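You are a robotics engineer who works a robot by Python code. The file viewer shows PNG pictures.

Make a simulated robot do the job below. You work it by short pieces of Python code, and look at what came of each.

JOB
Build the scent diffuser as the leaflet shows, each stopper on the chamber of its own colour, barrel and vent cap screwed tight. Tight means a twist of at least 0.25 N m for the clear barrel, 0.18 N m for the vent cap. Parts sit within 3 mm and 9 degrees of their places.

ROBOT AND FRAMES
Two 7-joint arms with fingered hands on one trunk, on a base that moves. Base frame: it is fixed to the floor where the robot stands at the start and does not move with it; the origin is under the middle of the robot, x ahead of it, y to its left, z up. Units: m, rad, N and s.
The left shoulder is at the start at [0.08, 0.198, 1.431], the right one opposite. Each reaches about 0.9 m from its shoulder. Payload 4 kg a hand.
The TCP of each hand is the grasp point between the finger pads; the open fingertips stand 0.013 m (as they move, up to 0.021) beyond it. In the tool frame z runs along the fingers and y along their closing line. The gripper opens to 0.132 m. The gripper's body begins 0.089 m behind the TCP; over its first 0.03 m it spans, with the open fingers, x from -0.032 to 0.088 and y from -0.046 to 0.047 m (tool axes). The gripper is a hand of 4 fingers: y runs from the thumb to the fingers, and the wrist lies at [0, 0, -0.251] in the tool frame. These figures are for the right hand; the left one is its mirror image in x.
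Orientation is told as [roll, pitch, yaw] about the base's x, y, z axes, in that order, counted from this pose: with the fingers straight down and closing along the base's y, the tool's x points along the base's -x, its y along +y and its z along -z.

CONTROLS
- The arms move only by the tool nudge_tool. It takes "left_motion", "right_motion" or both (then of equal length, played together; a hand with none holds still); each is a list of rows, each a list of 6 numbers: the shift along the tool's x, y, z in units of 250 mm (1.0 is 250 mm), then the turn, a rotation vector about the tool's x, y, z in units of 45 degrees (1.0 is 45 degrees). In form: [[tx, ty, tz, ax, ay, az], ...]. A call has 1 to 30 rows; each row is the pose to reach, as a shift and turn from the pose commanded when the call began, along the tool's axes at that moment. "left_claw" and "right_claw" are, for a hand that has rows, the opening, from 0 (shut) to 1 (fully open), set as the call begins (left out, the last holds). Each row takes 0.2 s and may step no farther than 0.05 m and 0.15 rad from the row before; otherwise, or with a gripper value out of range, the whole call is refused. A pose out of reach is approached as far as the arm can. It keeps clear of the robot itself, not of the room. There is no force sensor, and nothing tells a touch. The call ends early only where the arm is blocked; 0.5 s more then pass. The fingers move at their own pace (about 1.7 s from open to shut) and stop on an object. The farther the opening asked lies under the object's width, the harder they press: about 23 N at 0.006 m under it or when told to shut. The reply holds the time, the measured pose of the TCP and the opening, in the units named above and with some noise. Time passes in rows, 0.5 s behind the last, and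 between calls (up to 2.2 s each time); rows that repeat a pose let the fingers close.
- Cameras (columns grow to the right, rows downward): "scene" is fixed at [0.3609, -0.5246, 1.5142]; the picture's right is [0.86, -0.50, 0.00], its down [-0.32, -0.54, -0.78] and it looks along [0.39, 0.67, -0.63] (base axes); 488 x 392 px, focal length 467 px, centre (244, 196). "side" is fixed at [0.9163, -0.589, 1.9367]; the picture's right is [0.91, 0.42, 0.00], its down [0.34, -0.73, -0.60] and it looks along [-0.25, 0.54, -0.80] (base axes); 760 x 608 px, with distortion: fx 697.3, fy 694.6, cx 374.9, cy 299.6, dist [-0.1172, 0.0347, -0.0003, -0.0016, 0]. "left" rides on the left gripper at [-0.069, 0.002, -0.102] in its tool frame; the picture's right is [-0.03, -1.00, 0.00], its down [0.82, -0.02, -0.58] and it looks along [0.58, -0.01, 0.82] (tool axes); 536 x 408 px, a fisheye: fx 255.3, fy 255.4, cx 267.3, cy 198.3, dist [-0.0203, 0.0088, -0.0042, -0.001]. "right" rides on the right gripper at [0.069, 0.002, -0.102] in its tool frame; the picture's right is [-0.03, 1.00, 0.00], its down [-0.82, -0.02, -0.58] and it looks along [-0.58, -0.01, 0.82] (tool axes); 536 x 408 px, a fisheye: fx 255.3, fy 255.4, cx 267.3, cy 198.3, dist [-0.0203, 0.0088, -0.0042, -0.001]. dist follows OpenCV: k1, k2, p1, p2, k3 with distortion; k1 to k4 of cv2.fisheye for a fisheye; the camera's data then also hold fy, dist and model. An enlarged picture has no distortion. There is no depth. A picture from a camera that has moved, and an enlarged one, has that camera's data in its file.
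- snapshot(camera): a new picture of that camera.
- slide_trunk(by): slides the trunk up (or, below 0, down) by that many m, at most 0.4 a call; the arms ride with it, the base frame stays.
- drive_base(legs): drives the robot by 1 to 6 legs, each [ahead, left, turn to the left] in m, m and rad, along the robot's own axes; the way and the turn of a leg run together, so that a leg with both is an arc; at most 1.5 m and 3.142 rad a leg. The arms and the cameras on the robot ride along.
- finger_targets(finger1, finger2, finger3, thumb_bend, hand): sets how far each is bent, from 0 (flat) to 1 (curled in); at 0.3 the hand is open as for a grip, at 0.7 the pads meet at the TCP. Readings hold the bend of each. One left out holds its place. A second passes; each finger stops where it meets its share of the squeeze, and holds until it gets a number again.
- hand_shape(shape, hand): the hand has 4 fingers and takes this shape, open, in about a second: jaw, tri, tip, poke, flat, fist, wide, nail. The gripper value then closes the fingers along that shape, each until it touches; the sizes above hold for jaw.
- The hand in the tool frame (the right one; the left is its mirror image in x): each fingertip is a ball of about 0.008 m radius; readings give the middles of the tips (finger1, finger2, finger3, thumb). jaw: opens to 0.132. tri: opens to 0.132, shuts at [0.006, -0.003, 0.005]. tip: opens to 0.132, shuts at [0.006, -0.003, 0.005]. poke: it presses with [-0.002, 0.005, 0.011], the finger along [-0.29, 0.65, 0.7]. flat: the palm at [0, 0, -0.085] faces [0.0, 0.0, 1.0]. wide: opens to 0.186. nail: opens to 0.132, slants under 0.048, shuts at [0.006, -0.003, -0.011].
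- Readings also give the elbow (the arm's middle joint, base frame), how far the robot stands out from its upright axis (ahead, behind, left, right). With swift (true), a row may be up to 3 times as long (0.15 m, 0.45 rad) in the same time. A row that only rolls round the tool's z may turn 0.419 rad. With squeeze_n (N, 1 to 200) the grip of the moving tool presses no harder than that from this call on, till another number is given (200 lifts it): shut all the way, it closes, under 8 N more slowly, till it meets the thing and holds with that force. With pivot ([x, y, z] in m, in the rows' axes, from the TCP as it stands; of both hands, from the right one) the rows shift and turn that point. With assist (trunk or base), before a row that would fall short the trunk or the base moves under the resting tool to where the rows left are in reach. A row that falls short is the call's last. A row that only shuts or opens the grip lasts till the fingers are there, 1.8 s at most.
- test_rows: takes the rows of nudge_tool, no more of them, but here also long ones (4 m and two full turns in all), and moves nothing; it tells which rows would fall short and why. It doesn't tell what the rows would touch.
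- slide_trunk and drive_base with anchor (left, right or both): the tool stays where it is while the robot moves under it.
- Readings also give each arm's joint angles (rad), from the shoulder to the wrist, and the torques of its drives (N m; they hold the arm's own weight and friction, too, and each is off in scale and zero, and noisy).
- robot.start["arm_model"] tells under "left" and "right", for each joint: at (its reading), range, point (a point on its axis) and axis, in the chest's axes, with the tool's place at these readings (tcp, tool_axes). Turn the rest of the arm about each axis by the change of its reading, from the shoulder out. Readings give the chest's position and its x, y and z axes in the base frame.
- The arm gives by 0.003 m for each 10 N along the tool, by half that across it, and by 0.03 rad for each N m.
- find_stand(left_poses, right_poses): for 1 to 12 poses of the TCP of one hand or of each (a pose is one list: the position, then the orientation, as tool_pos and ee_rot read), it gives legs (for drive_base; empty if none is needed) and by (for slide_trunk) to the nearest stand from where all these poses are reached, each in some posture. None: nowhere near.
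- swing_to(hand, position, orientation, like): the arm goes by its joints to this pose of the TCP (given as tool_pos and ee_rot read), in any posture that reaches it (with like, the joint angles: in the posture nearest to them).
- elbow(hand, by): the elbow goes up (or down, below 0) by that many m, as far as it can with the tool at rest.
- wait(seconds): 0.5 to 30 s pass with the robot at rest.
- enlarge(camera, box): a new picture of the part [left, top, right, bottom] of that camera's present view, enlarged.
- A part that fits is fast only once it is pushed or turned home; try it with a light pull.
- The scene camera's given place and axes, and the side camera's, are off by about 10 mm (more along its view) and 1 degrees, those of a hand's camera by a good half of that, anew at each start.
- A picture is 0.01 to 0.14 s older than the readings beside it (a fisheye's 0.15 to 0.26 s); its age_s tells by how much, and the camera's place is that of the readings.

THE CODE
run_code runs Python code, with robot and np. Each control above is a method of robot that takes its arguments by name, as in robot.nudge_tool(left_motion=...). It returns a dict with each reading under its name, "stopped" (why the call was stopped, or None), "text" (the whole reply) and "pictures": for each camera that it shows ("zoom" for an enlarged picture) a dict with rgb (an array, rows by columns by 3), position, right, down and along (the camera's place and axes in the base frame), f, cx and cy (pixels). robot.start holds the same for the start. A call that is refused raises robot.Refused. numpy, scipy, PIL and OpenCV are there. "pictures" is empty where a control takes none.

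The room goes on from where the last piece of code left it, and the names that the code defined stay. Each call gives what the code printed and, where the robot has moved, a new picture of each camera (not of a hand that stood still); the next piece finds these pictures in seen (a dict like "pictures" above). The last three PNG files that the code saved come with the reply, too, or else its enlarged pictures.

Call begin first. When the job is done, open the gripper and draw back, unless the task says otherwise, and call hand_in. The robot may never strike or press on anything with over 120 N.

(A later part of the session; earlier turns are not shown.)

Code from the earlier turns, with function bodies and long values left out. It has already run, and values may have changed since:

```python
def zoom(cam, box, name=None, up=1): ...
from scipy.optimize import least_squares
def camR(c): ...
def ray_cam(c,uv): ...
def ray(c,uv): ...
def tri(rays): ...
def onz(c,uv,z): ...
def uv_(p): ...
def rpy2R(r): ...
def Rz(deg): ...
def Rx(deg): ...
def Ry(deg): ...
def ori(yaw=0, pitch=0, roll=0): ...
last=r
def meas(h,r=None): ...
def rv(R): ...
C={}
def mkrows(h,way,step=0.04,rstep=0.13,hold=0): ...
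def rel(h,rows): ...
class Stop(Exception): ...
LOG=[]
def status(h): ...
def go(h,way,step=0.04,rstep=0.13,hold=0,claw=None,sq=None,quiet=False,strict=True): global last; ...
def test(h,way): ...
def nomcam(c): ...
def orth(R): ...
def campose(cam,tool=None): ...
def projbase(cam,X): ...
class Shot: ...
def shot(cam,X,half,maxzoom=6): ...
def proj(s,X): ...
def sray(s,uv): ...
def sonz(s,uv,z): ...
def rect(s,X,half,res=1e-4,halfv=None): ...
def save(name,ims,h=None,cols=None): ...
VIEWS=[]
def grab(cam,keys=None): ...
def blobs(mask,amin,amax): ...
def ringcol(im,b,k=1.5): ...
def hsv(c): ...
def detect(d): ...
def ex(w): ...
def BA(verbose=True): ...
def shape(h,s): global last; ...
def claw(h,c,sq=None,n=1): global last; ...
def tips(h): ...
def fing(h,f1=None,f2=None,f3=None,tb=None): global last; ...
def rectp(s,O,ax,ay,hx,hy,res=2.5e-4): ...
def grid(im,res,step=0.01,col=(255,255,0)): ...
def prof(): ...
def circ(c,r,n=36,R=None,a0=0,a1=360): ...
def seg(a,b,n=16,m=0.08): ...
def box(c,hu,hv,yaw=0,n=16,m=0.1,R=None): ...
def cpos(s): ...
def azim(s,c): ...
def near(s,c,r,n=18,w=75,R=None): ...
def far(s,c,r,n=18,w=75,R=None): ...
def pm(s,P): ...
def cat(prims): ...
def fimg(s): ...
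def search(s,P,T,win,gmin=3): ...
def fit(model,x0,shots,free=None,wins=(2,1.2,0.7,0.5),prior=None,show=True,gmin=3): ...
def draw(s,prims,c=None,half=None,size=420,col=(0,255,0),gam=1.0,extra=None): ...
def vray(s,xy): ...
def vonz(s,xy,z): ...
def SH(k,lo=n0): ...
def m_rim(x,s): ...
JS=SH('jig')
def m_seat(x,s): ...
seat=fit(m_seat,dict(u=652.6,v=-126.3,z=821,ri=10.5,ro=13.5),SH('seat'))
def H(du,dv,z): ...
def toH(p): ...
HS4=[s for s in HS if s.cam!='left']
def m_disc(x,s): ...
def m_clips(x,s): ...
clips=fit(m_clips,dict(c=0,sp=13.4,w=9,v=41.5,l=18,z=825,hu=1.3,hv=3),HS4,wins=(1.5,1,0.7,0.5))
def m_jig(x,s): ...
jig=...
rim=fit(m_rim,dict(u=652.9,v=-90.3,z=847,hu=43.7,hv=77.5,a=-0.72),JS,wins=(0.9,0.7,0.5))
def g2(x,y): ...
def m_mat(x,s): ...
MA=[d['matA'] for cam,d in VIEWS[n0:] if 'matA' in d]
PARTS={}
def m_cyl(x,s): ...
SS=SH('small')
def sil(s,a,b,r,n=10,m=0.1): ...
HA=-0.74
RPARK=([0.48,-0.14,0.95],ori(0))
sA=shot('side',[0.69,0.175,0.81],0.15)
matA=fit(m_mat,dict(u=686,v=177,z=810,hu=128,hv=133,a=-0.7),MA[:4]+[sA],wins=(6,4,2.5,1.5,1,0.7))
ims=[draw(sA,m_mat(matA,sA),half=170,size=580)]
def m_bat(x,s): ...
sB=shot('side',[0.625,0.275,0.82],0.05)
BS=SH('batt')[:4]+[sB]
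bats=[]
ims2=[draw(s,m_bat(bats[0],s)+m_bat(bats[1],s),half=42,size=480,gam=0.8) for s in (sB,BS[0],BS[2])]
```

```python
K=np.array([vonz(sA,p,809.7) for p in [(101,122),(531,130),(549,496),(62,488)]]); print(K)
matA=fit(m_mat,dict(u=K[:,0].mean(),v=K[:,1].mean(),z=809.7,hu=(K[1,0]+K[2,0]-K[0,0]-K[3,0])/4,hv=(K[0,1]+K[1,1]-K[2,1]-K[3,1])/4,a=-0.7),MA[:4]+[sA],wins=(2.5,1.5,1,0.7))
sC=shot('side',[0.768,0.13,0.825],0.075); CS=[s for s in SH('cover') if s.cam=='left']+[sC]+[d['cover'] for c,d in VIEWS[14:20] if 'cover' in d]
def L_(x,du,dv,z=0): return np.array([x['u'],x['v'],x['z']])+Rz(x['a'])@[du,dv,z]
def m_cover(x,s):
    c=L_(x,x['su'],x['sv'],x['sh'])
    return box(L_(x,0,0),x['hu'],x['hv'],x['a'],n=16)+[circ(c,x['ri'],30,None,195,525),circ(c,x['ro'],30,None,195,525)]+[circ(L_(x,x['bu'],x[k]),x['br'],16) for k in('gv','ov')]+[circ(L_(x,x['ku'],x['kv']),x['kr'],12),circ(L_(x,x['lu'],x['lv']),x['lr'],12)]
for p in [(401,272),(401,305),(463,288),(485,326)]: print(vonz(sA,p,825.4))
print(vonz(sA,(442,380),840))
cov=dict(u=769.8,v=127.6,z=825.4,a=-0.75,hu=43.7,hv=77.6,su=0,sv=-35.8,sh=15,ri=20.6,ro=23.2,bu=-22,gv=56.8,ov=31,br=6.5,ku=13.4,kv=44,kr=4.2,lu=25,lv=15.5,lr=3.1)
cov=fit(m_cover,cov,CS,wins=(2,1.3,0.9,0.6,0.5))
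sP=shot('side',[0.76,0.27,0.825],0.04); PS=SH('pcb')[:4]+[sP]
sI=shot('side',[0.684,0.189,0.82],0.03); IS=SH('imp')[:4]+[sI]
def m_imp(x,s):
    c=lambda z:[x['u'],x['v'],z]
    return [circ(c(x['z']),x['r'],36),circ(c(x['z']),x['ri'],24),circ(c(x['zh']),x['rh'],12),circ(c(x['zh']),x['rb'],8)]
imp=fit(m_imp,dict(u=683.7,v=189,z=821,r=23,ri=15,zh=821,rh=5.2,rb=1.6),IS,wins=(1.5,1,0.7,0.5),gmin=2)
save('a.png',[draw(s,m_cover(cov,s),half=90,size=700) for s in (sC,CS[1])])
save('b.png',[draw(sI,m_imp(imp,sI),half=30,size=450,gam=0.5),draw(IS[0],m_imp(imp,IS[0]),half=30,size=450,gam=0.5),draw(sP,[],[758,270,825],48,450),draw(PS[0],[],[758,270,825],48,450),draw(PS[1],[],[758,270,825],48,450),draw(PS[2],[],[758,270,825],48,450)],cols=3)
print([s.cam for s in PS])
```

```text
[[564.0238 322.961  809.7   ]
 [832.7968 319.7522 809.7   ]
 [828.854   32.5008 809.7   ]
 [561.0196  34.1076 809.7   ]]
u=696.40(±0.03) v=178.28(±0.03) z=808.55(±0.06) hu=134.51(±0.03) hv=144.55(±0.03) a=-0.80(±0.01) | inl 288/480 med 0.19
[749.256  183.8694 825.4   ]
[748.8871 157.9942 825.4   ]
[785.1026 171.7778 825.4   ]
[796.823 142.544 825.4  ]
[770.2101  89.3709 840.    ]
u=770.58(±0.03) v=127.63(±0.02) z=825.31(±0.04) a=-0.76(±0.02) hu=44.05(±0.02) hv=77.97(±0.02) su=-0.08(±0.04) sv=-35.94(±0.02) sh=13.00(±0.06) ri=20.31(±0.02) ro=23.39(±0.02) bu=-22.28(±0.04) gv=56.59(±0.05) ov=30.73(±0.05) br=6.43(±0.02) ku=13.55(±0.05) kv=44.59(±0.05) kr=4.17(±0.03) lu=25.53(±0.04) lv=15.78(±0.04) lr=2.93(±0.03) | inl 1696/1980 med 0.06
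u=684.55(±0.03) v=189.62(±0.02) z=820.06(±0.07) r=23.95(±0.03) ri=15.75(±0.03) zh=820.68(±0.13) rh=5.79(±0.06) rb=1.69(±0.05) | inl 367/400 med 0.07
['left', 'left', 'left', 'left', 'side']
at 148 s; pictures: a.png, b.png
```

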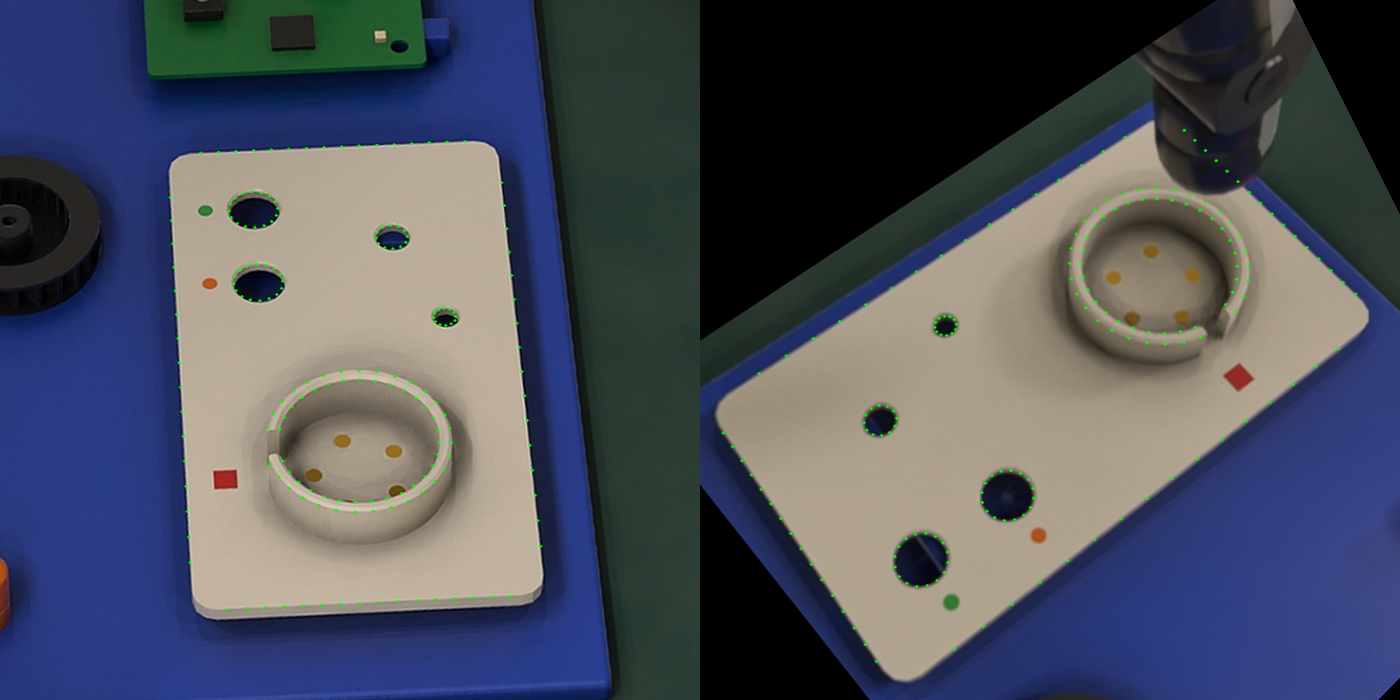

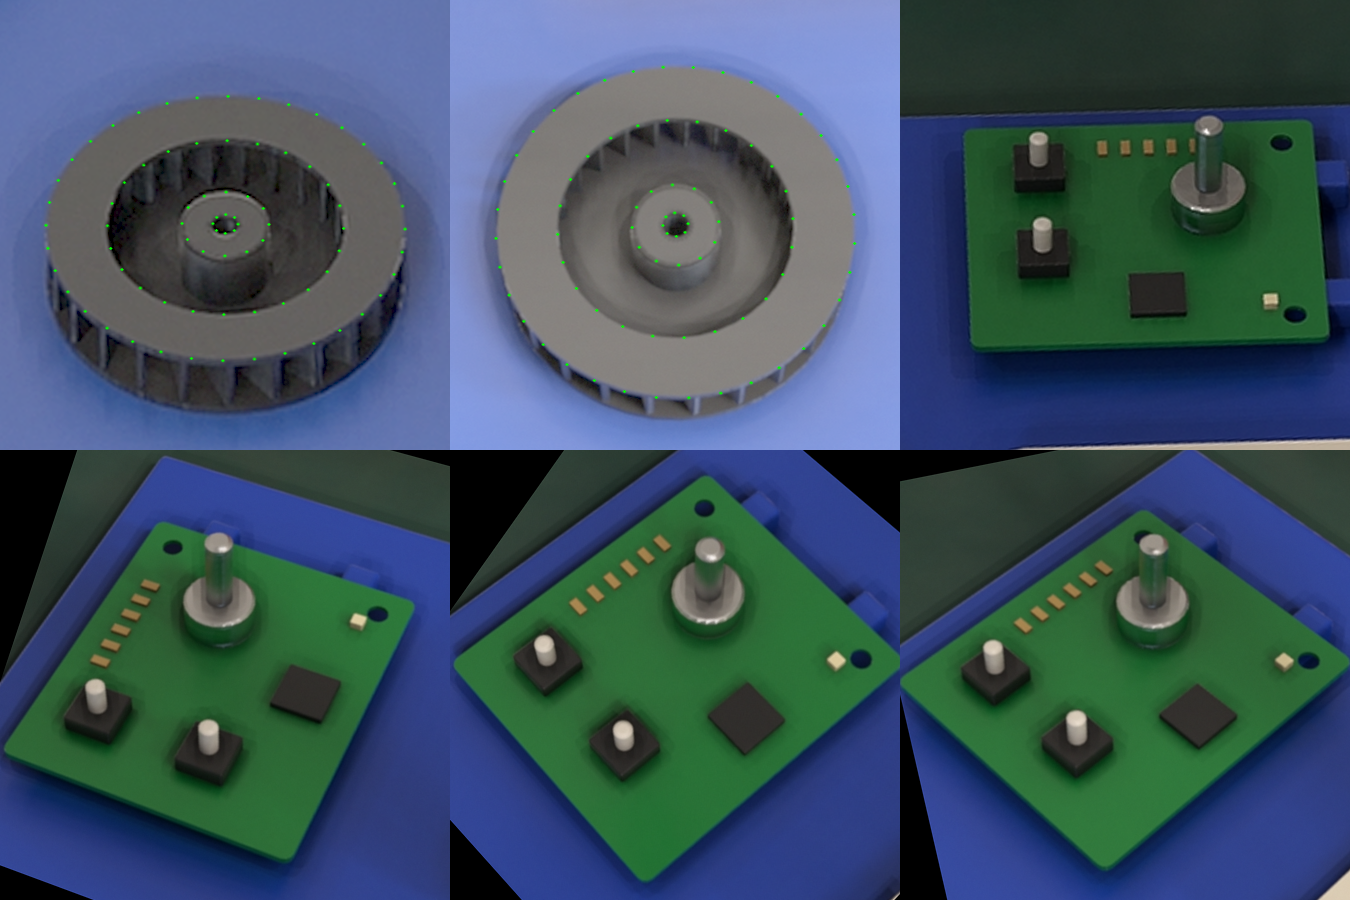

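```python
def tri2(*pairs): 
    p,e=tri([vray(s,xy) for s,xy in pairs]); return p.round(2),np.round(e,2)
for a,b in [((381,142),(254,58)),((395,314),(411,209)),((309,125),(259,99)),((64,129),(3,213)),((429,338),(449,212)),((138,136),(94,194)),((142,222),(173,279))]: print(tri2((sP,a),(PS[1],b)))
def m_pcb(x,s):
    P=box(L_(x,0,0),x['hu'],x['hv'],x['a'],n=14)+[circ(L_(x,x['hou'],k*x['hov']),x['hr'],10) for k in(-1,1)]
    P+=[circ(L_(x,x['pu'],x['pv'],x['bz']),x['br'],20)]+sil(s,L_(x,x['pu'],x['pv'],x['bz']+3),L_(x,x['pu'],x['pv'],x['tz']),x['sr'],6)+[far(s,L_(x,x['pu'],x['pv'],x['tz']),x['sr']-0.3,8)]
    return P
h1=tri2((sP,(381,142)),(PS[1],(254,58)))[0]; h2=tri2((sP,(395,314)),(PS[1],(411,209)))[0]; t_=tri2((sP,(309,125)),(PS[1],(259,99)))[0]
c=(h1+h2)/2-Rz(-0.75)@[31,0,0]
pcb=fit(m_pcb,dict(u=c[0],v=c[1],z=c[2],a=-0.75,hu=37.5,hv=32,hou=31,hov=26,hr=2.4,pu=13.5,pv=t_[1]-c[1],bz=6,br=8,tz=t_[2]-c[2],sr=3),PS,wins=(1.5,1,0.7,0.5))
def m_pins(x,s):
    P=[]
    for dv in (x['v']-x['l'],x['v']+x['l']):
        P+=sil(s,H(x['u'],dv,824),H(x['u'],dv,834),3.46,6)+[circ(H(x['u'],dv,835),3.46,14)]+sil(s,H(x['u'],dv,835.5),H(x['u'],dv,838.5),x['r'],4)
    return P
pins=fit(m_pins,dict(u=31,v=39.1,l=26,r=1.9),HS4,wins=(1,0.7,0.5))
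def m_cont(x,s):
    return sum([box(H(k*13.43,x[n],x['z']),x['hu'],x['hv'],HA,n=5,m=0.15) for k in(-1,1) for n in('vp','vm')],[])
cont=fit(m_cont,dict(vp=14.8,vm=68,z=829.5,hu=6,hv=1.3),HS4,wins=(2,1.5,1,0.7,0.5))
save('a.png',[draw(s,m_pins(pins,s)+m_cont(cont,s),H(0,40,826),48,600) for s in (HS4[0],HS4[2],HS4[4],HS4[5])],cols=2)
```

```text
(array([793.47, 299.38, 819.22]), array([0.04, 0.04]))
(array([792.91, 247.54, 818.95]), array([0.03, 0.03]))
(array([776.41, 280.05, 844.05]), array([0.01, 0.01]))
(array([725.08, 306.23, 820.08]), array([0.17, 0.17]))
(array([799.67, 241.92, 816.96]), array([0.09, 0.09]))
(array([740.4 , 291.52, 831.41]), array([0.04, 0.04]))
(array([740.21, 266.07, 830.83]), array([0.07, 0.07]))
u=762.20(±0.03) v=273.78(±0.04) z=819.13(±0.06) a=-0.72(±0.05) hu=37.96(±0.03) hv=33.01(±0.03) hou=30.93(±0.05) hov=25.90(±0.05) hr=2.28(±0.03) pu=13.96(±0.06) pv=6.08(±0.07) bz=7.18(±0.12) br=7.99(±0.03) tz=25.62(±0.14) sr=2.97(±0.04) | inl 533/580 med 0.07
u=31.01(±0.03) v=38.97(±0.03) l=25.89(±0.02) r=1.96(±0.03) | inl 340/408 med 0.06
vp=15.35(±0.03) vm=69.44(±0.03) z=830.69(±0.06) hu=5.92(±0.02) hv=1.07(±0.02) | inl 420/480 med 0.09
at 148 s; pictures: a.png
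```

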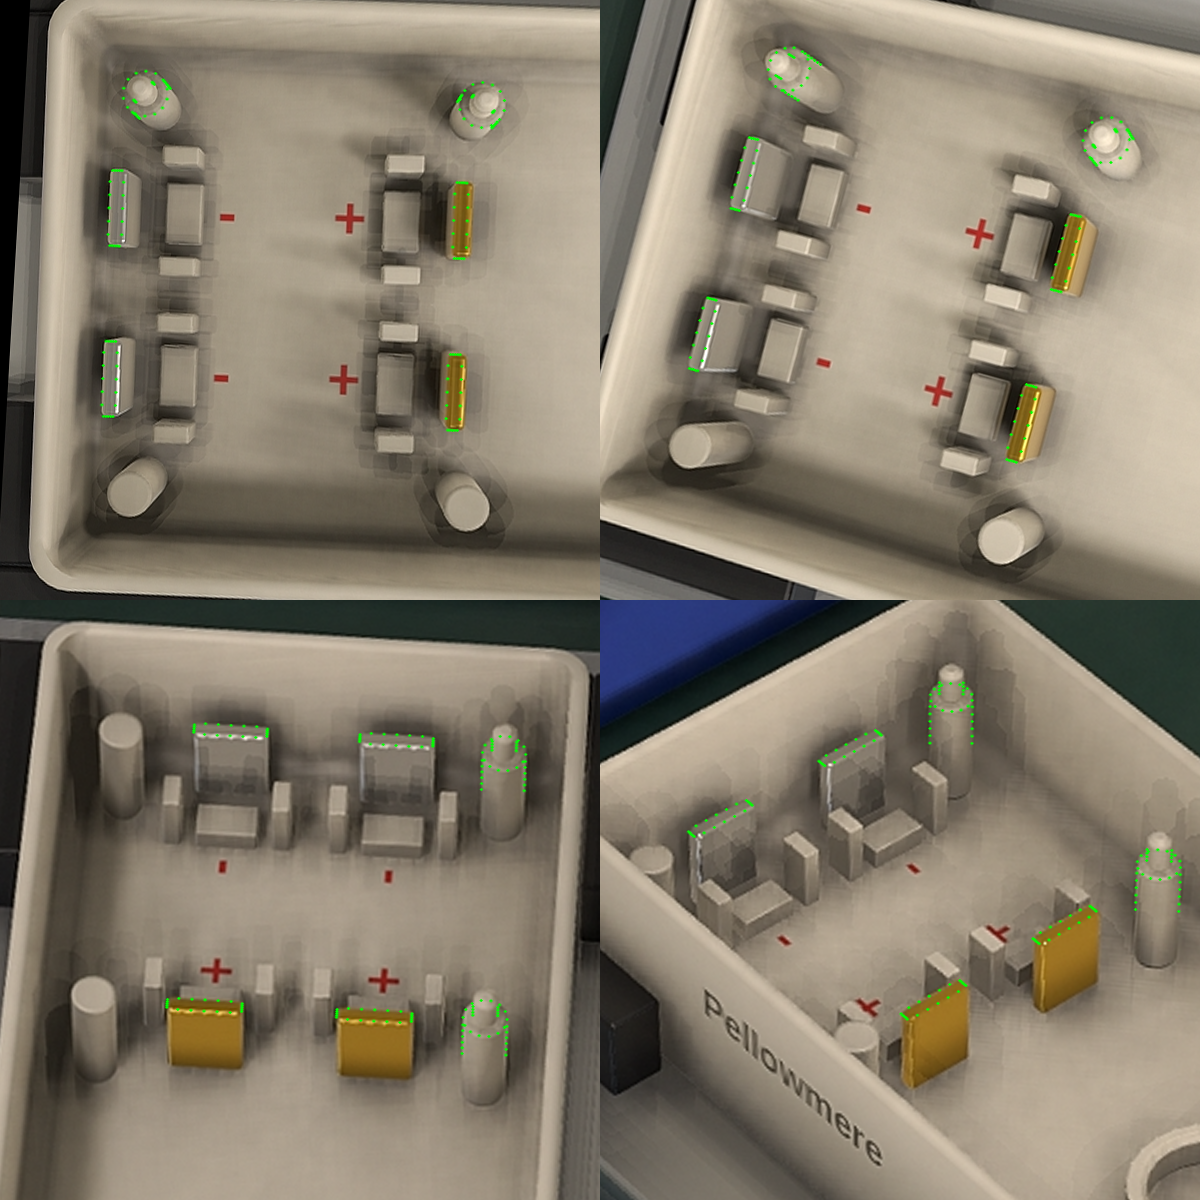

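```python
jig=fit(m_jig,dict(jig,pv=jig['pv']+1.1,bv=0),JS,free=['pu','pv','pz','phu','phv','pa','bu','bv','bz','ou','ov'],wins=(0.8,0.6,0.5))
clips['v']+=1.1
STAT={'jig':lambda s:m_jig(jig,s),'rim':lambda s:m_rim(rim,s),'clips':lambda s:m_clips(clips,s),'seat':lambda s:m_seat(seat,s),'matA':lambda s:box([matA['u'],matA['v'],matA['z']],matA['hu'],matA['hv'],matA['a'],n=50,m=0.03),
      'cover0':lambda s:m_cover(cov,s),'pcb0':lambda s:m_pcb(pcb,s),'imp0':lambda s:m_imp(imp,s)}
def locate(shots,keys=None,start=None,wins=(2.2,1.4,0.9,0.6),show=True):
    """refine the tool pose of hand-camera shots (all of one pose) against fixed edges"""
    shots=[s for s in shots if s is not None]; s0=shots[0]; base=s0.meas; t=start or base
    e=np.r_[(t[0]-base[0])*1000,np.degrees(rv(t[1]@base[1].T))]
    def put(e):
        t=[base[0]+e[:3]/1000,ex(np.radians(e[3:]))@base[1]]
        for s in shots: s.tool=t
    put(e); PP=[cat(sum([STAT[k](s) for k in (keys or STAT)],[])) for s in shots]
    for win in wins:
        put(e); M=[search(s,*pt,win,4) for s,pt in zip(shots,PP)]
        def res(v):
            put(v); R=[(((pm(s,pt[0])-q)*nn).sum(1)/sc*wt)[ok]*0.6 for s,pt,(q,nn,sc,ok,wt) in zip(shots,PP,M)]
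            return np.concatenate(R+[v/np.array([.7,.7,.7,.12,.12,.15])*0.2])
        sol=least_squares(res,e,loss='cauchy',f_scale=max(0.12,win*0.15),max_nfev=20); e=sol.x
    put(e); r=sol.fun[:-6]; t=s0.tool
    if show: print(f"loc {s0.cam} {(t[0]*1000).round(2)} -cmd {((t[0]-s0.cmd[0])*1000).round(2)} {np.degrees(rv(t[1]@s0.cmd[1].T)).round(2)} -meas {e[:3].round(1)} {e[3:].round(2)} inl {np.sum(abs(r)<0.15)}/{len(r)}")
    return t
def wait(t):
    global last
    last=robot.wait(seconds=t)
def locH(h,show=True):
    S=[shot(h,H(0,40,830)/1000,0.06),shot(h,H(0,-40,830)/1000,0.06)]; locate(S,['jig','rim','clips','seat'],show=show); return S
P=np.array([0.66,-0.09,0.91])
go('left',[([0.62,0.0,1.0],ori(180)),(P,ori(180))],hold=1,quiet=True); locH('left')
wait(1); locH('left'); wait(3); locH('left')
for d in [(1,0,0),(0.5,0,0),(-0.5,0,0),(-0.5,0,0),(0,0.5,0),(0,0.5,0),(0,-0.5,0),(0,0,-1),(0,0,-3),(0,0,-10),(0,0,1)]:
    P=P+np.array(d)/1000; go('left',[(P,None)],hold=2,quiet=True); print(d,end=' '); S=locH('left')
save('a.png',[draw(s,sum([STAT[k](s) for k in ['jig','rim','clips','seat']],[]),H(0,0,830),100,500) for s in S])
```

```text
pu=0.12(±0.03) pv=0.18(±0.03) pz=810.35(±0.05) phu=64.56(±0.03) phv=104.48(±0.03) pa=-0.69(±0.03) bu=0.07(±0.03) bv=0.00(±0.04) bz=826.84(±0.07) ou=54.20(±0.03) ov=88.00(±0.04) | inl 666/936 med 0.14
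loc left [646.35 -89.43 900.63] -cmd [-13.65   0.57  -9.37] [-0.15 -0.34 -3.58] -meas [-0.6 -0.3  0.1] [ 0.02 -0.23 -0.04] inl 455/533
loc left [646.95 -89.24 900.79] -cmd [-13.05   0.76  -9.21] [-0.21 -0.41 -3.54] -meas [-0.4  0.2  0.3] [-0.05 -0.3   0.  ] inl 446/533
loc left [646.96 -89.27 900.79] -cmd [-13.04   0.73  -9.21] [-0.21 -0.41 -3.54] -meas [-0.3  0.   0.3] [-0.04 -0.3   0.  ] inl 439/531
(1, 0, 0) loc left [649.1  -90.37 901.29] -cmd [-11.9   -0.37  -8.71] [-0.19 -0.29 -3.49] -meas [ 0.2  0.1 -0.4] [-0.02 -0.18  0.05] inl 446/539
(0.5, 0, 0) loc left [649.9  -90.58 901.81] -cmd [-11.6   -0.58  -8.19] [-0.27 -0.39 -3.6 ] -meas [-1.5 -0.1  0. ] [-0.11 -0.28 -0.06] inl 457/540
(-0.5, 0, 0) loc left [650.41 -90.28 901.1 ] -cmd [-10.59  -0.28  -8.9 ] [-0.18 -0.34 -3.5 ] -meas [-0.8  0.1 -0.6] [-0.01 -0.23  0.04] inl 449/540
(-0.5, 0, 0) loc left [650.08 -90.5  901.48] -cmd [-10.42  -0.5   -8.52] [-0.16 -0.27 -3.48] -meas [-0.8  0.1 -0.6] [ 0.01 -0.16  0.07] inl 447/539
(0, 0.5, 0) loc left [649.91 -90.49 901.53] -cmd [-10.59  -0.99  -8.47] [-0.19 -0.4  -3.5 ] -meas [-1.   0.1 -0.6] [-0.02 -0.29  0.04] inl 442/543
(0, 0.5, 0) loc left [650.37 -90.08 900.97] -cmd [-10.13  -1.08  -9.03] [-0.18 -0.35 -3.5 ] -meas [-0.2  1.1  0.2] [-0.01 -0.13  0.05] inl 443/539
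(0, -0.5, 0) loc left [650.67 -89.81 901.54] -cmd [-9.83 -0.31 -8.46] [-0.17 -0.26 -3.49] -meas [0.1 1.3 0.8] [ 0.   -0.16  0.05] inl 433/540
(0, 0, -1) loc left [650.07 -89.95 900.97] -cmd [-10.43  -0.45  -8.03] [-0.21 -0.44 -3.52] -meas [-0.5 -0.7  0.4] [-0.04 -0.33  0.02] inl 438/538
(0, 0, -3) loc left [650.68 -90.3  896.59] -cmd [-9.82 -0.8  -9.41] [-0.18 -0.37 -3.47] -meas [-0.2  0.9 -0.2] [-0.01 -0.26  0.07] inl 451/539
(0, 0, -10) loc left [650.26 -90.62 887.57] -cmd [-10.24  -1.12  -8.43] [-0.18 -0.16 -3.53] -meas [-1.5 -0.1  1.7] [-0.   -0.05  0.02] inl 433/541
(0, 0, 1) loc left [650.71 -90.05 887.24] -cmd [-9.79 -0.55 -9.76] [-0.19 -0.31 -3.49] -meas [-1.   0.4  1.1] [-0.02 -0.2   0.05] inl 440/540
at 162 s; pictures: scene, left, side, a.png
```

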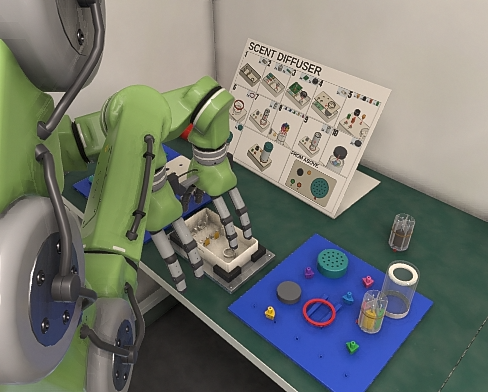

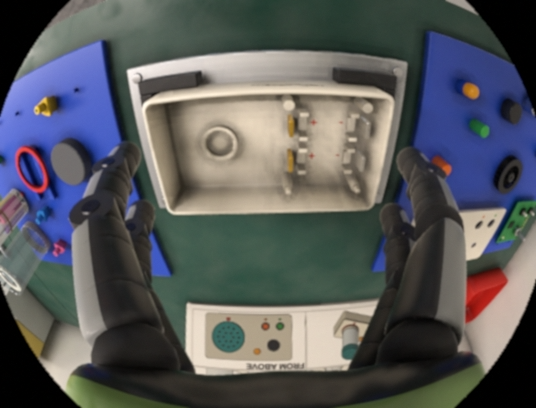

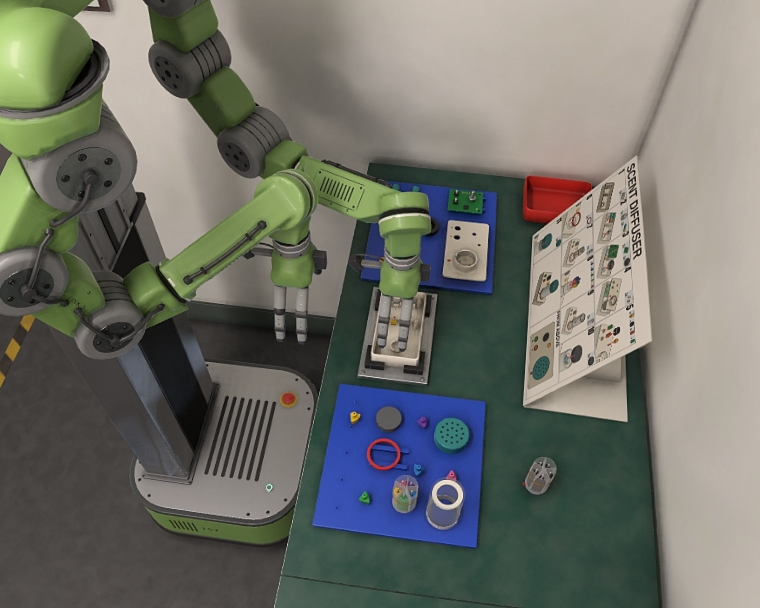

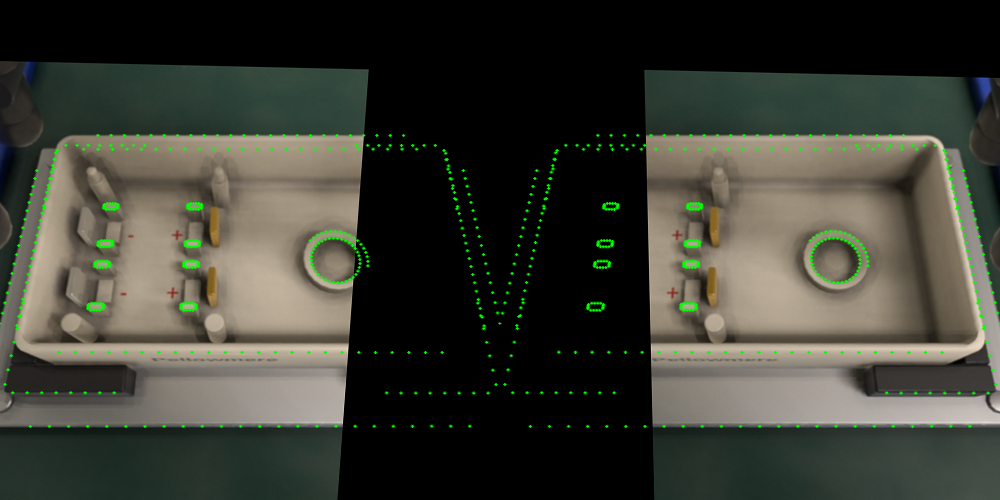

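```python
for h,cp,cR,p,R,q,tq in LOG[-26:-9]:
    print(h,(cp*1000).round(0),((p-cp)*1000).round(1),np.degrees(rv(R@cR.T)).round(1),q)
print(last['text'])
```

```text
right [ 660. -140.  960.] [-2.3  0.2  1.4] [-0.1  0.3  0. ] [-0.408, -0.148, 0.737, 1.321, 2.187, 2.464, 2.597]
left [660. 100. 950.] [-2.8  1.5  0.6] [ 0.1  0.2 -0. ] [0.297, -0.386, 1.1, 0.991, 2.735, 2.293, -1.054]
left [ 620.  160. 1000.] [-2.3  2.7  1.9] [-0.1 -0.   0.4] [0.201, -0.602, 1.234, 1.295, 2.162, 2.494, 0.391]
right [ 655. -130.  950.] [-0.8  0.4  1.9] [-0.1  0.3  0.1] [-0.44, -0.136, 0.695, 1.33, 2.215, 2.426, 2.655]
right [710. -85. 940.] [-1.5  2.1  3.5] [0.3 0.1 0. ] [-0.476, 0.094, 0.693, 0.972, 2.374, 2.192, 1.279]
right [655. -40. 950.] [-0.6  1.   1.7] [0.1 0.2 0. ] [-0.625, -0.089, 0.972, 0.855, 2.389, 2.164, -0.127]
right [660. -85. 960.] [-2.  -0.7  1.8] [ 0.2  0.1 -0.2] [-0.461, 0.112, 0.787, 0.84, 2.217, 2.59, 1.018]
right [ 600. -140. 1080.] [-4.   0.5  0.2] [-0.2  0.3  0.3] [-0.487, -0.639, 1.562, 1.121, 1.895, 2.81, 0.81]
left [660. 200. 950.] [-2.   0.4 -2.6] [-0.1 -0.1 -0. ] [0.279, -0.335, 0.988, 1.157, 2.314, 2.279, 0.461]
left [760. 200. 950.] [-0.6 -3.  -0.2] [ 0.1 -0.1  0.1] [0.215, 0.108, 0.761, 0.873, 2.386, 2.164, 0.599]
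left [660. 200. 960.] [-2.5 -0.7  0.2] [-0.3 -0.   0.1] [0.283, -0.269, 0.857, 1.304, 2.218, 2.426, 1.407]
left [660. 140. 960.] [-0.4  1.3 -0.2] [-0.3  0.   0.1] [0.127, -0.457, 1.173, 1.082, 2.334, 2.258, -0.419]
left [ 600.  120. 1100.] [  1.1   2.4 -10. ] [-0.2 -0.2 -3.4] [0.087, -0.843, 1.653, 1.248, 1.878, 2.831, 0.154]
right [ 480. -140.  950.] [-0.6 -1.   4. ] [-0.2  0.3  0.3] [-0.709, -0.735, 0.86, 1.759, 2.22, 2.419, 1.358]
left [660. -90. 910.] [-13.1   0.8  -9.5] [-0.2 -0.1 -3.5] [-0.48, -0.171, 0.731, 1.169, 2.405, 2.138, 1.248]
left [661. -90. 910.] [-12.1  -0.4  -8.3] [-0.2 -0.1 -3.5] [-0.48, -0.164, 0.73, 1.162, 2.405, 2.136, 1.248]
left [662. -90. 910.] [-10.1  -0.5  -8.2] [-0.2 -0.1 -3.5] [-0.478, -0.159, 0.728, 1.159, 2.407, 2.136, 1.248]
clock: 162.3
left_tool_pos: [0.6488, 0.1097, 0.8861]
left_ee_rot: [0.003, 0.002, -2.898]
left_grip_width: 0.1313
left_shape: jaw
left_bend: [0.3, 0.3, 0.3, 0.3]
left_fingertips: [[-0.0173, 0.0744, 0.0057], [0.0184, 0.0741, 0.0053], [0.0184, -0.0736, 0.005], [-0.0182, -0.0742, 0.005]]
left_joint angles: [-0.478, -0.141, 0.688, 1.148, 2.436, 2.082, 1.278]
left_joint torques: [1.61, 10.4, 10.24, 7.15, 0.19, 0.01, 0.0]
left_elbow: [0.3423, 0.1625, 1.137]
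right_tool_pos: [0.5003, 0.0099, 0.9532]
right_ee_rot: [-0.003, 0.006, 0.31]
right_grip_width: 0.1313
right_shape: jaw
right_bend: [0.3, 0.3, 0.3, 0.3]
right_fingertips: [[0.0178, 0.0738, 0.0051], [-0.0183, 0.0738, 0.0045], [-0.0183, -0.074, 0.0045], [0.018, -0.074, 0.0049]]
right_joint angles: [-0.709, -0.761, 0.906, 1.737, 2.224, 2.414, 1.36]
right_joint torques: [-0.06, 1.75, 8.16, 6.72, 0.08, -0.02, 0.06]
right_elbow: [0.3394, -0.246, 1.1431]
left joints allow a turn about the tool's z of: [4.363, -1.745]
trunk travel left (down, up): [-0.84, 0.0]
robot x, y, heading: [0.2366, -0.0337, 0.311]
stands out: [0.487, 0.275, 0.289, 0.357]
chest position: [0.2354, -0.0349, 1.429]
chest axes: [[0.9526, 0.3041, -0.0012], [-0.3041, 0.9526, 0.0003], [0.0012, 0.0001, 1.0]]
at 162 s; pictures: none, as the robot has not moved
```

```python
def go(h,way,step=0.04,rstep=0.13,hold=0,claw=None,sq=None,quiet=False,strict=True,tol=0.006):
    global last
    rows=mkrows(h,way,step,rstep,hold)
    while rows:
        k=min(30,len(rows))
        while k>1 and max(np.linalg.norm(rv(C[h][1].T@R)) for p,R in rows[:k])>2.6: k-=1
        ch,rows=rows[:k],rows[k:]
        kw={h+'_motion':rel(h,ch)}
        if claw is not None: kw[h+'_claw']=float(claw)
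        if sq is not None: kw['squeeze_n']=sq
        last=robot.nudge_tool(**kw); claw=None
        head=last['text'].split('clock:')[0].strip()
        if head: print('NOTE',head)
        if last['stopped'] or 'short' in last['text'] or 'blocked' in last['text']:
            print('STOPPED',last['stopped'],[l for l in last['text'].split('\n') if 'short' in l or 'block' in l])
            C[h]=list(meas(h))
            if strict: raise Stop(last['stopped'])
            return last
        C[h]=[ch[-1][0].copy(),ch[-1][1].copy()]
        LOG.append((h,C[h][0],C[h][1],*meas(h),last[h+'_joint angles'],last[h+'_joint torques']))
        p,R=meas(h)
        if np.linalg.norm(p-C[h][0])>tol or np.linalg.norm(rv(R@C[h][1].T))>0.02: print('DEVIATION',status(h))
    if not quiet: print(status(h))
    return last
def rebook(h,t): C[h]=[t[0].copy(),t[1].copy()]
def trim(h,n=8):
    """shift my record of the commanded pose by the mean offset seen in the last n readings"""
    L=[l for l in LOG if l[0]==h][-n:]
    dp=np.mean([l[3]-l[1] for l in L],0); dr=np.mean([rv(l[2].T@l[4]) for l in L],0)
    C[h]=[C[h][0]+dp,C[h][1]@ex(dr)]; print('trim',h,(dp*1000).round(1),np.degrees(dr).round(2))
trim('left',8)
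P=np.array([0.66,-0.09,0.90])
go('left',[(P,ori(180))],hold=8,quiet=True); locH('left')
for d in [(0,0,0),(0,0,0),(0.5,0,0),(0.5,0,0),(-0.5,0,0),(-0.5,0,0),(0,0.5,0),(0,0.5,0),(0,-0.5,0),(0,-0.5,0),(0,0,-2),(0,0,-2),(0,0,-2)]:
    P=P+np.array(d)/1000; go('left',[(P,None)],hold=6,quiet=True); print(d,end=' '); S=locH('left')
print([l[5] for l in LOG[-14::4]])
save('a.png',np.zeros((8,8,3),np.uint8))
```

```text
trim left [-9.5 -1.1 -9.1] [-0.18  0.12  3.54]
loc left [660.02 -89.55 900.76] -cmd [0.02 0.45 0.76] [0.22 0.31 0.02] -meas [0.6 0.4 0.3] [ 0.11 -0.09  0.07] inl 542/579
(0, 0, 0) loc left [660.1  -89.58 900.69] -cmd [0.1  0.42 0.69] [0.24 0.3  0.03] -meas [0.6 0.4 0.2] [ 0.12 -0.1   0.08] inl 536/580
(0, 0, 0) loc left [660.08 -89.56 900.7 ] -cmd [0.08 0.44 0.7 ] [0.23 0.29 0.03] -meas [0.6 0.4 0.2] [ 0.11 -0.11  0.07] inl 532/580
(0.5, 0, 0) loc left [660.58 -89.99 901.36] -cmd [0.08 0.01 1.36] [0.19 0.15 0.03] -meas [-1.2  0.4 -0. ] [ 0.08 -0.25  0.08] inl 550/581
(0.5, 0, 0) loc left [660.6  -89.97 901.36] -cmd [-0.4   0.03  1.36] [0.2  0.13 0.  ] -meas [-1.1  0.4 -0. ] [ 0.08 -0.27  0.05] inl 535/579
(-0.5, 0, 0) loc left [660.62 -89.96 901.32] -cmd [0.12 0.04 1.32] [0.19 0.15 0.02] -meas [-1.1  0.4 -0.1] [ 0.07 -0.25  0.07] inl 544/582
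(-0.5, 0, 0) loc left [659.91 -89.46 900.64] -cmd [-0.09  0.54  0.64] [0.24 0.35 0.03] -meas [-0.   0.7  0.3] [ 0.12 -0.05  0.07] inl 533/576
(0, 0.5, 0) loc left [659.9  -89.48 900.68] -cmd [-0.1   0.02  0.68] [0.23 0.36 0.05] -meas [-0.   0.6  0.4] [ 0.11 -0.04  0.1 ] inl 528/578
(0, 0.5, 0) loc left [659.88 -89.43 900.66] -cmd [-0.12 -0.43  0.66] [0.2  0.34 0.02] -meas [-0.1  0.7  0.4] [ 0.08 -0.06  0.07] inl 530/581
(0, -0.5, 0) loc left [659.87 -89.48 900.66] -cmd [-0.13  0.02  0.66] [0.23 0.35 0.04] -meas [-0.1  0.6  0.4] [ 0.12 -0.06  0.09] inl 523/579
(0, -0.5, 0) loc left [659.88 -89.46 900.64] -cmd [-0.12  0.54  0.64] [0.24 0.34 0.03] -meas [-0.1  0.7  0.3] [ 0.12 -0.07  0.08] inl 525/577
(0, 0, -2) loc left [659.69 -89.69 898.93] -cmd [-0.31  0.31  0.93] [0.23 0.46 0.04] -meas [-0.4  0.4 -0.8] [0.12 0.06 0.08] inl 513/572
(0, 0, -2) loc left [660.1  -89.17 897.29] -cmd [0.1  0.83 1.29] [0.22 0.47 0.03] -meas [0.9 1.2 0.5] [0.1  0.06 0.08] inl 503/572
(0, 0, -2) loc left [660.74 -89.63 894.95] -cmd [0.74 0.37 0.95] [ 0.23  0.51 -0.01] -meas [ 0.1  1.  -0. ] [0.11 0.11 0.04] inl 508/579
[[-0.468, -0.113, 0.707, 1.129, 2.402, 2.138, 1.295], [-0.468, -0.112, 0.707, 1.126, 2.4, 2.14, 1.295], [-0.468, -0.115, 0.707, 1.129, 2.402, 2.14, 1.295], [-0.468, -0.112, 0.696, 1.127, 2.409, 2.126, 1.302]]
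at 184 s; pictures: scene, left, side, a.png
```

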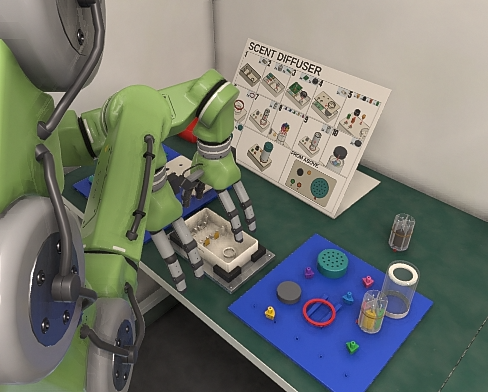

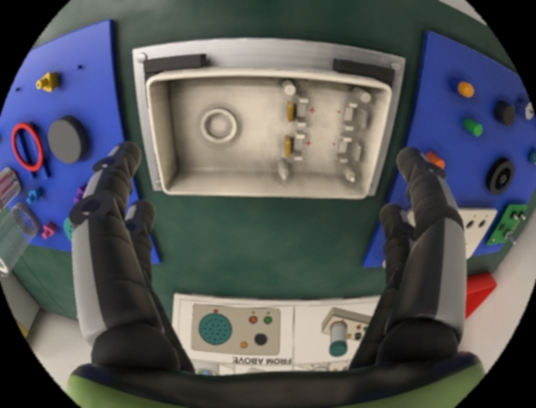

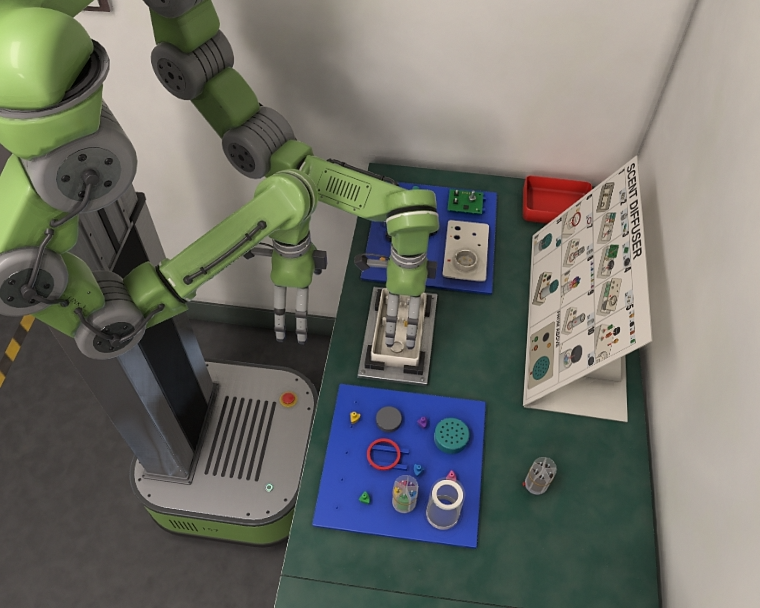

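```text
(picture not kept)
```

```python
for n in ('motor','knob','green'): STAT[n+'0']=(lambda n:lambda s:m_cyl(PARTS[n]['x'],s))(n)
STAT['batA0']=lambda s:m_bat(bats[0],s); STAT['batB0']=lambda s:m_bat(bats[1],s)
NEAR={'left':np.array([-18.,0,5]),'right':np.array([18.,0,5])}; FAR={'left':NEAR['right'],'right':NEAR['left']}
def at(P,R,tp): return ((np.array(P,float)-R@np.array(tp,float))/1000,R)
def tpt(t,tp): return t[0]*1000+t[1]@np.array(tp,float)
def shift(h,d,hold=3,step=0.04,**kw): return go(h,[(C[h][0]+np.array(d,float)/1000,None)],hold=hold,step=step,quiet=True,**kw)
def opening(mm): return float(np.clip(mm/132,0,1))
def look(h,X,half,keys=None,wide=None,show=True):
    S=[shot(h,np.array(X)/1000,half/1000)]
    for w in (wide or []): S.append(shot(h,np.array(w[0])/1000,w[1]/1000))
    S=[s for s in S if s is not None]; t=locate(S,keys,show=show); return S,t
MATK=lambda:[k for k in STAT if k.endswith('0') and k[0]!='_']+['matA']
xm=PARTS['motor']['x']; Gm=np.array([xm['u'],xm['v'],821.7]); Rm=ori(270+HA)
go('left',[([0.66,-0.05,0.95],ori(200)),at(Gm+[0,0,90],Rm,NEAR['left'])],claw=opening(34),quiet=True)
go('left',[at(Gm+[0,0,22],Rm,NEAR['left'])],hold=5)
S,t=look('left',Gm,35,MATK(),[(Gm+[0,-30,-10],90)])
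print(tpt(t,NEAR['left'])-Gm,tips('left'))
save('a.png',[draw(S[0],m_cyl(xm,S[0]),Gm,45,500),draw(S[1],sum([STAT[k](S[1]) for k in MATK()],[]),Gm,110,500)])
```

```text
left pos [591.6 211.  850.2] dpos [-3.2  0.9  1.5] drot(deg) [-0.   -0.11  0.19] w 33.3
loc left [592.41 210.01 850.12] -cmd [-2.42 -0.03  1.42] [-0.09 -0.1   0.05] -meas [ 0.8 -1.  -0.1] [-0.09  0.01 -0.14] inl 352/709
[-2.3925 -0.0348 23.4467] [[-18.5, 24.5, 4.7], [17.7, 25.5, 5.2], [17.8, -24.7, 5.1], [-18.2, -24.9, 4.9]]
at 188 s; pictures: scene, left, side, a.png
```

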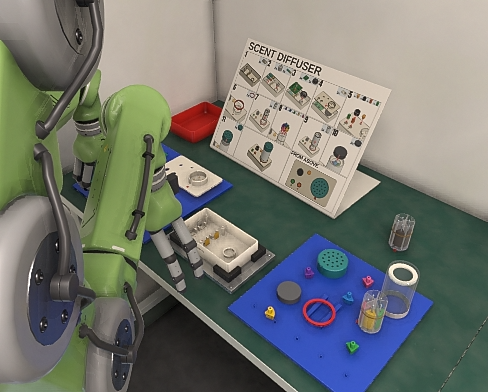

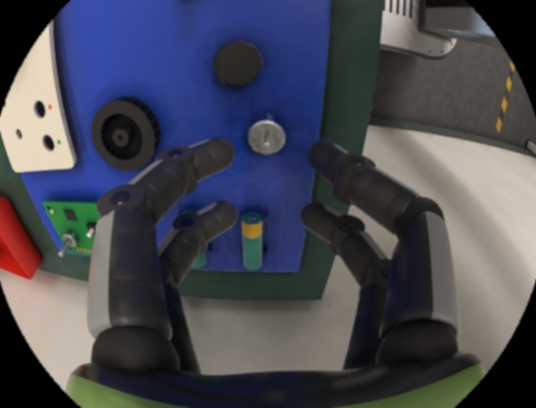

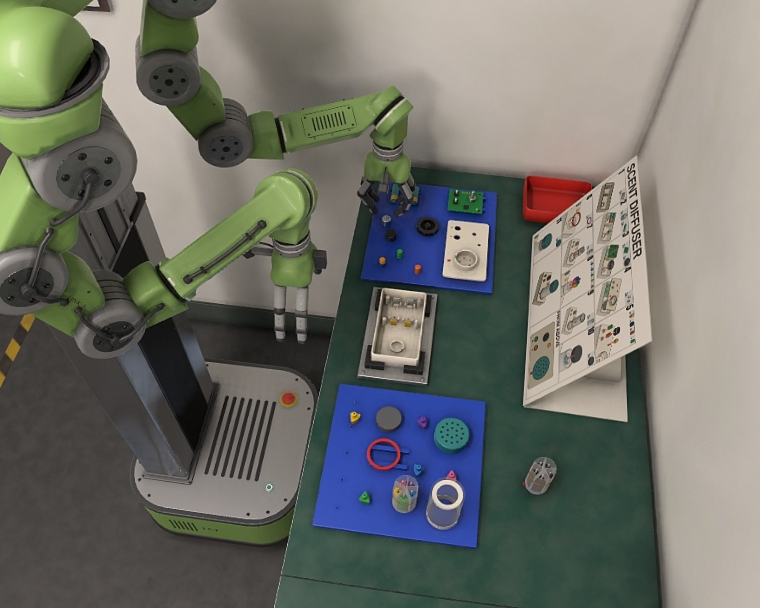

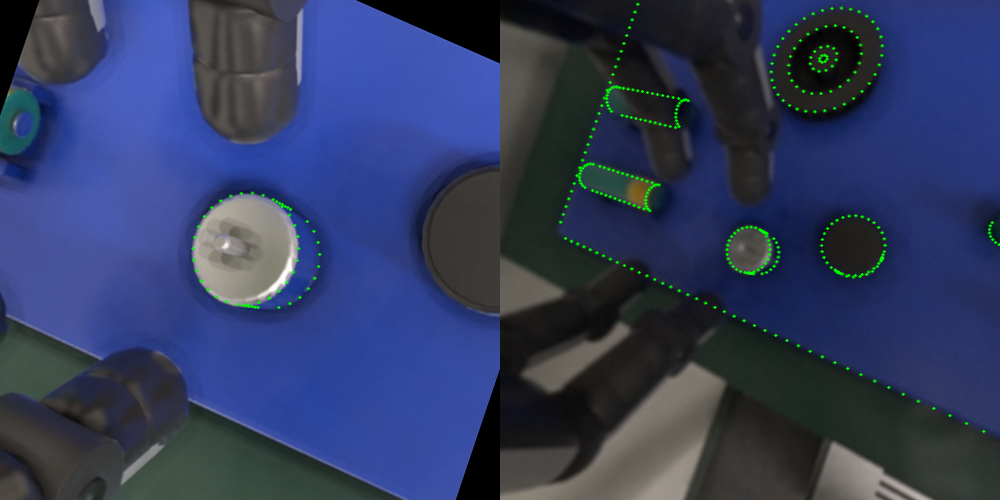

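```python
def servo(h,G,tp,lookfn,n=3,tol=0.45,R=None,t=None):
    for i in range(n+1):
        if t is None: S,t=lookfn()
        e=np.array(G)-tpt(t,tp); print(' err',e.round(2))
        if i==n or np.abs(e).max()<tol: break
        if R is not None:
            Rn=R@t[1].T@C[h][1]; go(h,[at(tpt(C[h],tp)+e,Rn,tp)],hold=4,quiet=True)
        else: shift(h,e,hold=4)
        t=None
    return t
lk=lambda:look('left',Gm,35,MATK(),[(Gm+[0,-30,-10],90)],show=False)
shift('left',Gm+[0,0,8]-tpt(t,NEAR['left']))
t=servo('left',Gm,NEAR['left'],lk,n=2,tol=0.5)
claw('left',0,sq=8); print(last['left_grip_width'],tips('left'),last['left_bend'])
wait(1); print(last['left_grip_width'],tips('left'),last['left_bend'])
S,t=lk(); print(tpt(t,NEAR['left'])-Gm)
xg=fit(m_cyl,xm,[S[0]],free=['u','v'],wins=(1.5,1,0.6))
save('a.png',[draw(S[0],m_cyl(xg,S[0]),Gm,30,500),shot('side',Gm/1000,0.04)],h=500)
```

```text
err [-1.65 -0.45 -7.73]
 err [0.11 0.04 0.54]
 err [ 0.12  0.32 -0.89]
0.0087 [[-18.5, 16.4, 6.1], [17.8, 7.6, 5.9], [18.5, -6.4, 6.9], [-18.4, -17.2, 6.5]] [0.64, 0.7, 0.7, 0.65]
0.0102 [[-18.0, 14.7, 4.7], [17.9, 6.2, 4.5], [17.5, -5.0, 3.9], [-18.3, -15.4, 4.8]] [0.66, 0.71, 0.71, 0.65]
[-0.2558 -0.4276  0.7267]
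u=594.66(±0.07) v=192.08(±0.06) | inl 45/52 med 0.05
at 194 s; pictures: scene, left, side, a.png
```

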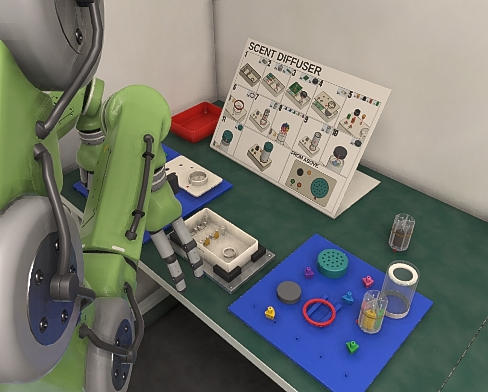

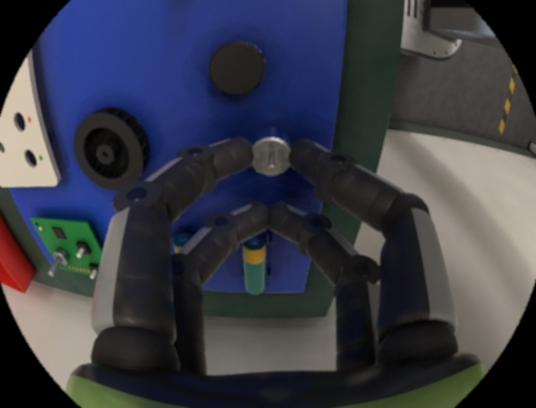

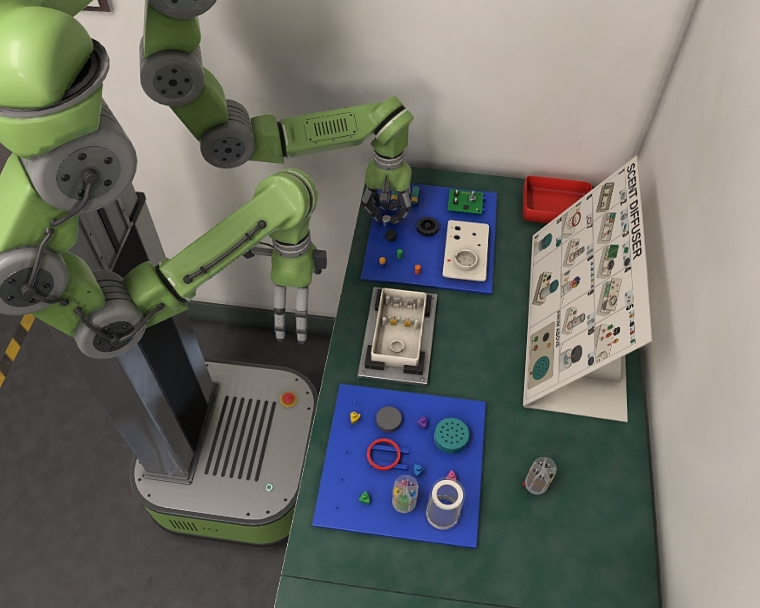

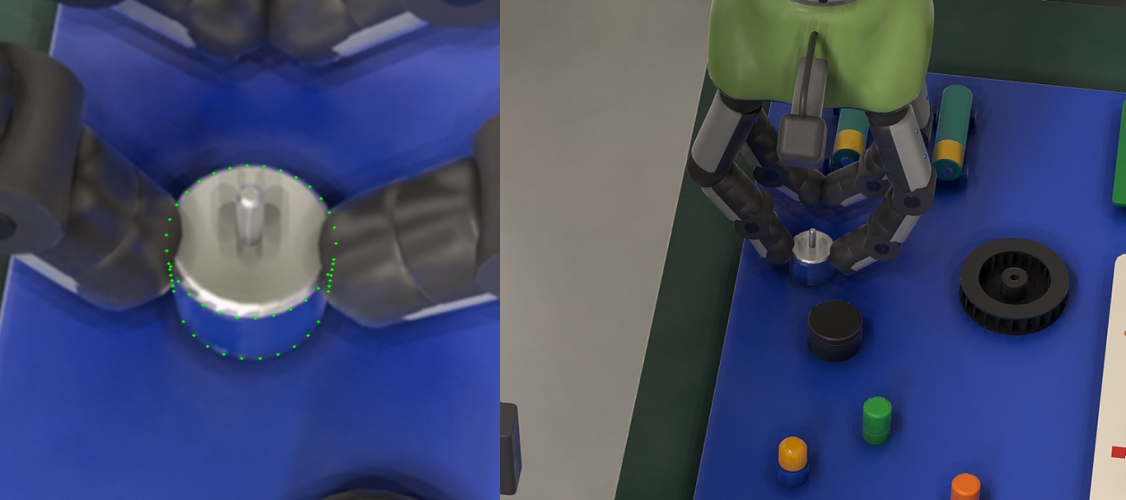

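```python
del STAT['motor0']
def inhand(t,P): return t[1].T@(np.array(P)-t[0]*1000)
tpM=inhand(t,[xg['u'],xg['v'],809.8]); print('motor foot in hand',tpM)
shift('left',[0,0,20],step=0.008,hold=0); shift('left',[0,0,70])
SEAT=np.array([seat['u'],seat['v'],815.4])
go('left',[at([650,-60,900],Rm,tpM),at(SEAT+[0,0,42],Rm,tpM)],hold=5)
print(last['left_joint angles'],tips('left'))
def AX(x): return Rx(x.get('rx',0))@Ry(x.get('ry',0))@Rz(x.get('a',0))
def Q(x,du,dv,dz): return np.array([x['u'],x['v'],x['z']])+AX(x)@[du,dv,dz]
def m_motor(x,s):
    R=AX(x)
    return [circ(Q(x,0,0,14.8),9.9,30,R),near(s,Q(x,0,0,0),9.96,16,65,R)]+sil(s,Q(x,0,0,0),Q(x,0,0,14.8),9.96,5,0.15)+sil(s,Q(x,0,0,16),Q(x,0,0,25.5),1.45,6)
JK=['jig','rim','clips','seat']
def lookM():
    S,t=look('left',tpt(C['left'],tpM)+[0,0,5],28,JK,[(H(0,-25,830),75)]); return S,t
S,t=lookM(); P=tpt(t,tpM); s1=shot('side',P/1000,0.03); s2=shot('scene',P/1000,0.03)
xh=fit(m_motor,dict(u=P[0],v=P[1],z=P[2],rx=0,ry=0),[S[0],s1,s2],wins=(1.5,1,0.6,0.4)); print(P,inhand(t,Q(xh,0,0,0)))
save('a.png',[draw(s,m_motor(xh,s),P+[0,0,10],30,450) for s in (S[0],s1,s2)])
```

```text
motor foot in hand [-17.5294   0.2719  17.6279]
left pos [ 652.6 -111.2  878. ] dpos [ 0.1 -2.5  3. ] drot(deg) [ 0.11 -0.12  0.19] w 10.2
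[-0.524, 0.045, 0.344, 1.319, 2.416, 2.112, 2.927] [[-18.0, 14.7, 4.7], [17.9, 6.2, 4.5], [17.5, -5.0, 3.9], [-18.3, -15.4, 4.8]]
loc left [ 651.14 -110.4   878.26] -cmd [-1.3  -1.73  3.24] [-0.06 -0.01  0.1 ] -meas [-1.4  0.8  0.3] [-0.17  0.11 -0.09] inl 351/466
u=651.70(±0.12) v=-128.00(±0.15) z=860.24(±0.15) rx=-4.54(±0.46) ry=-0.56(±0.40) | inl 124/204 med 0.12
[ 651.219  -127.9455  860.6543] [-17.5769   0.7567  18.0405]
at 199 s; pictures: scene, left, side, a.png
```

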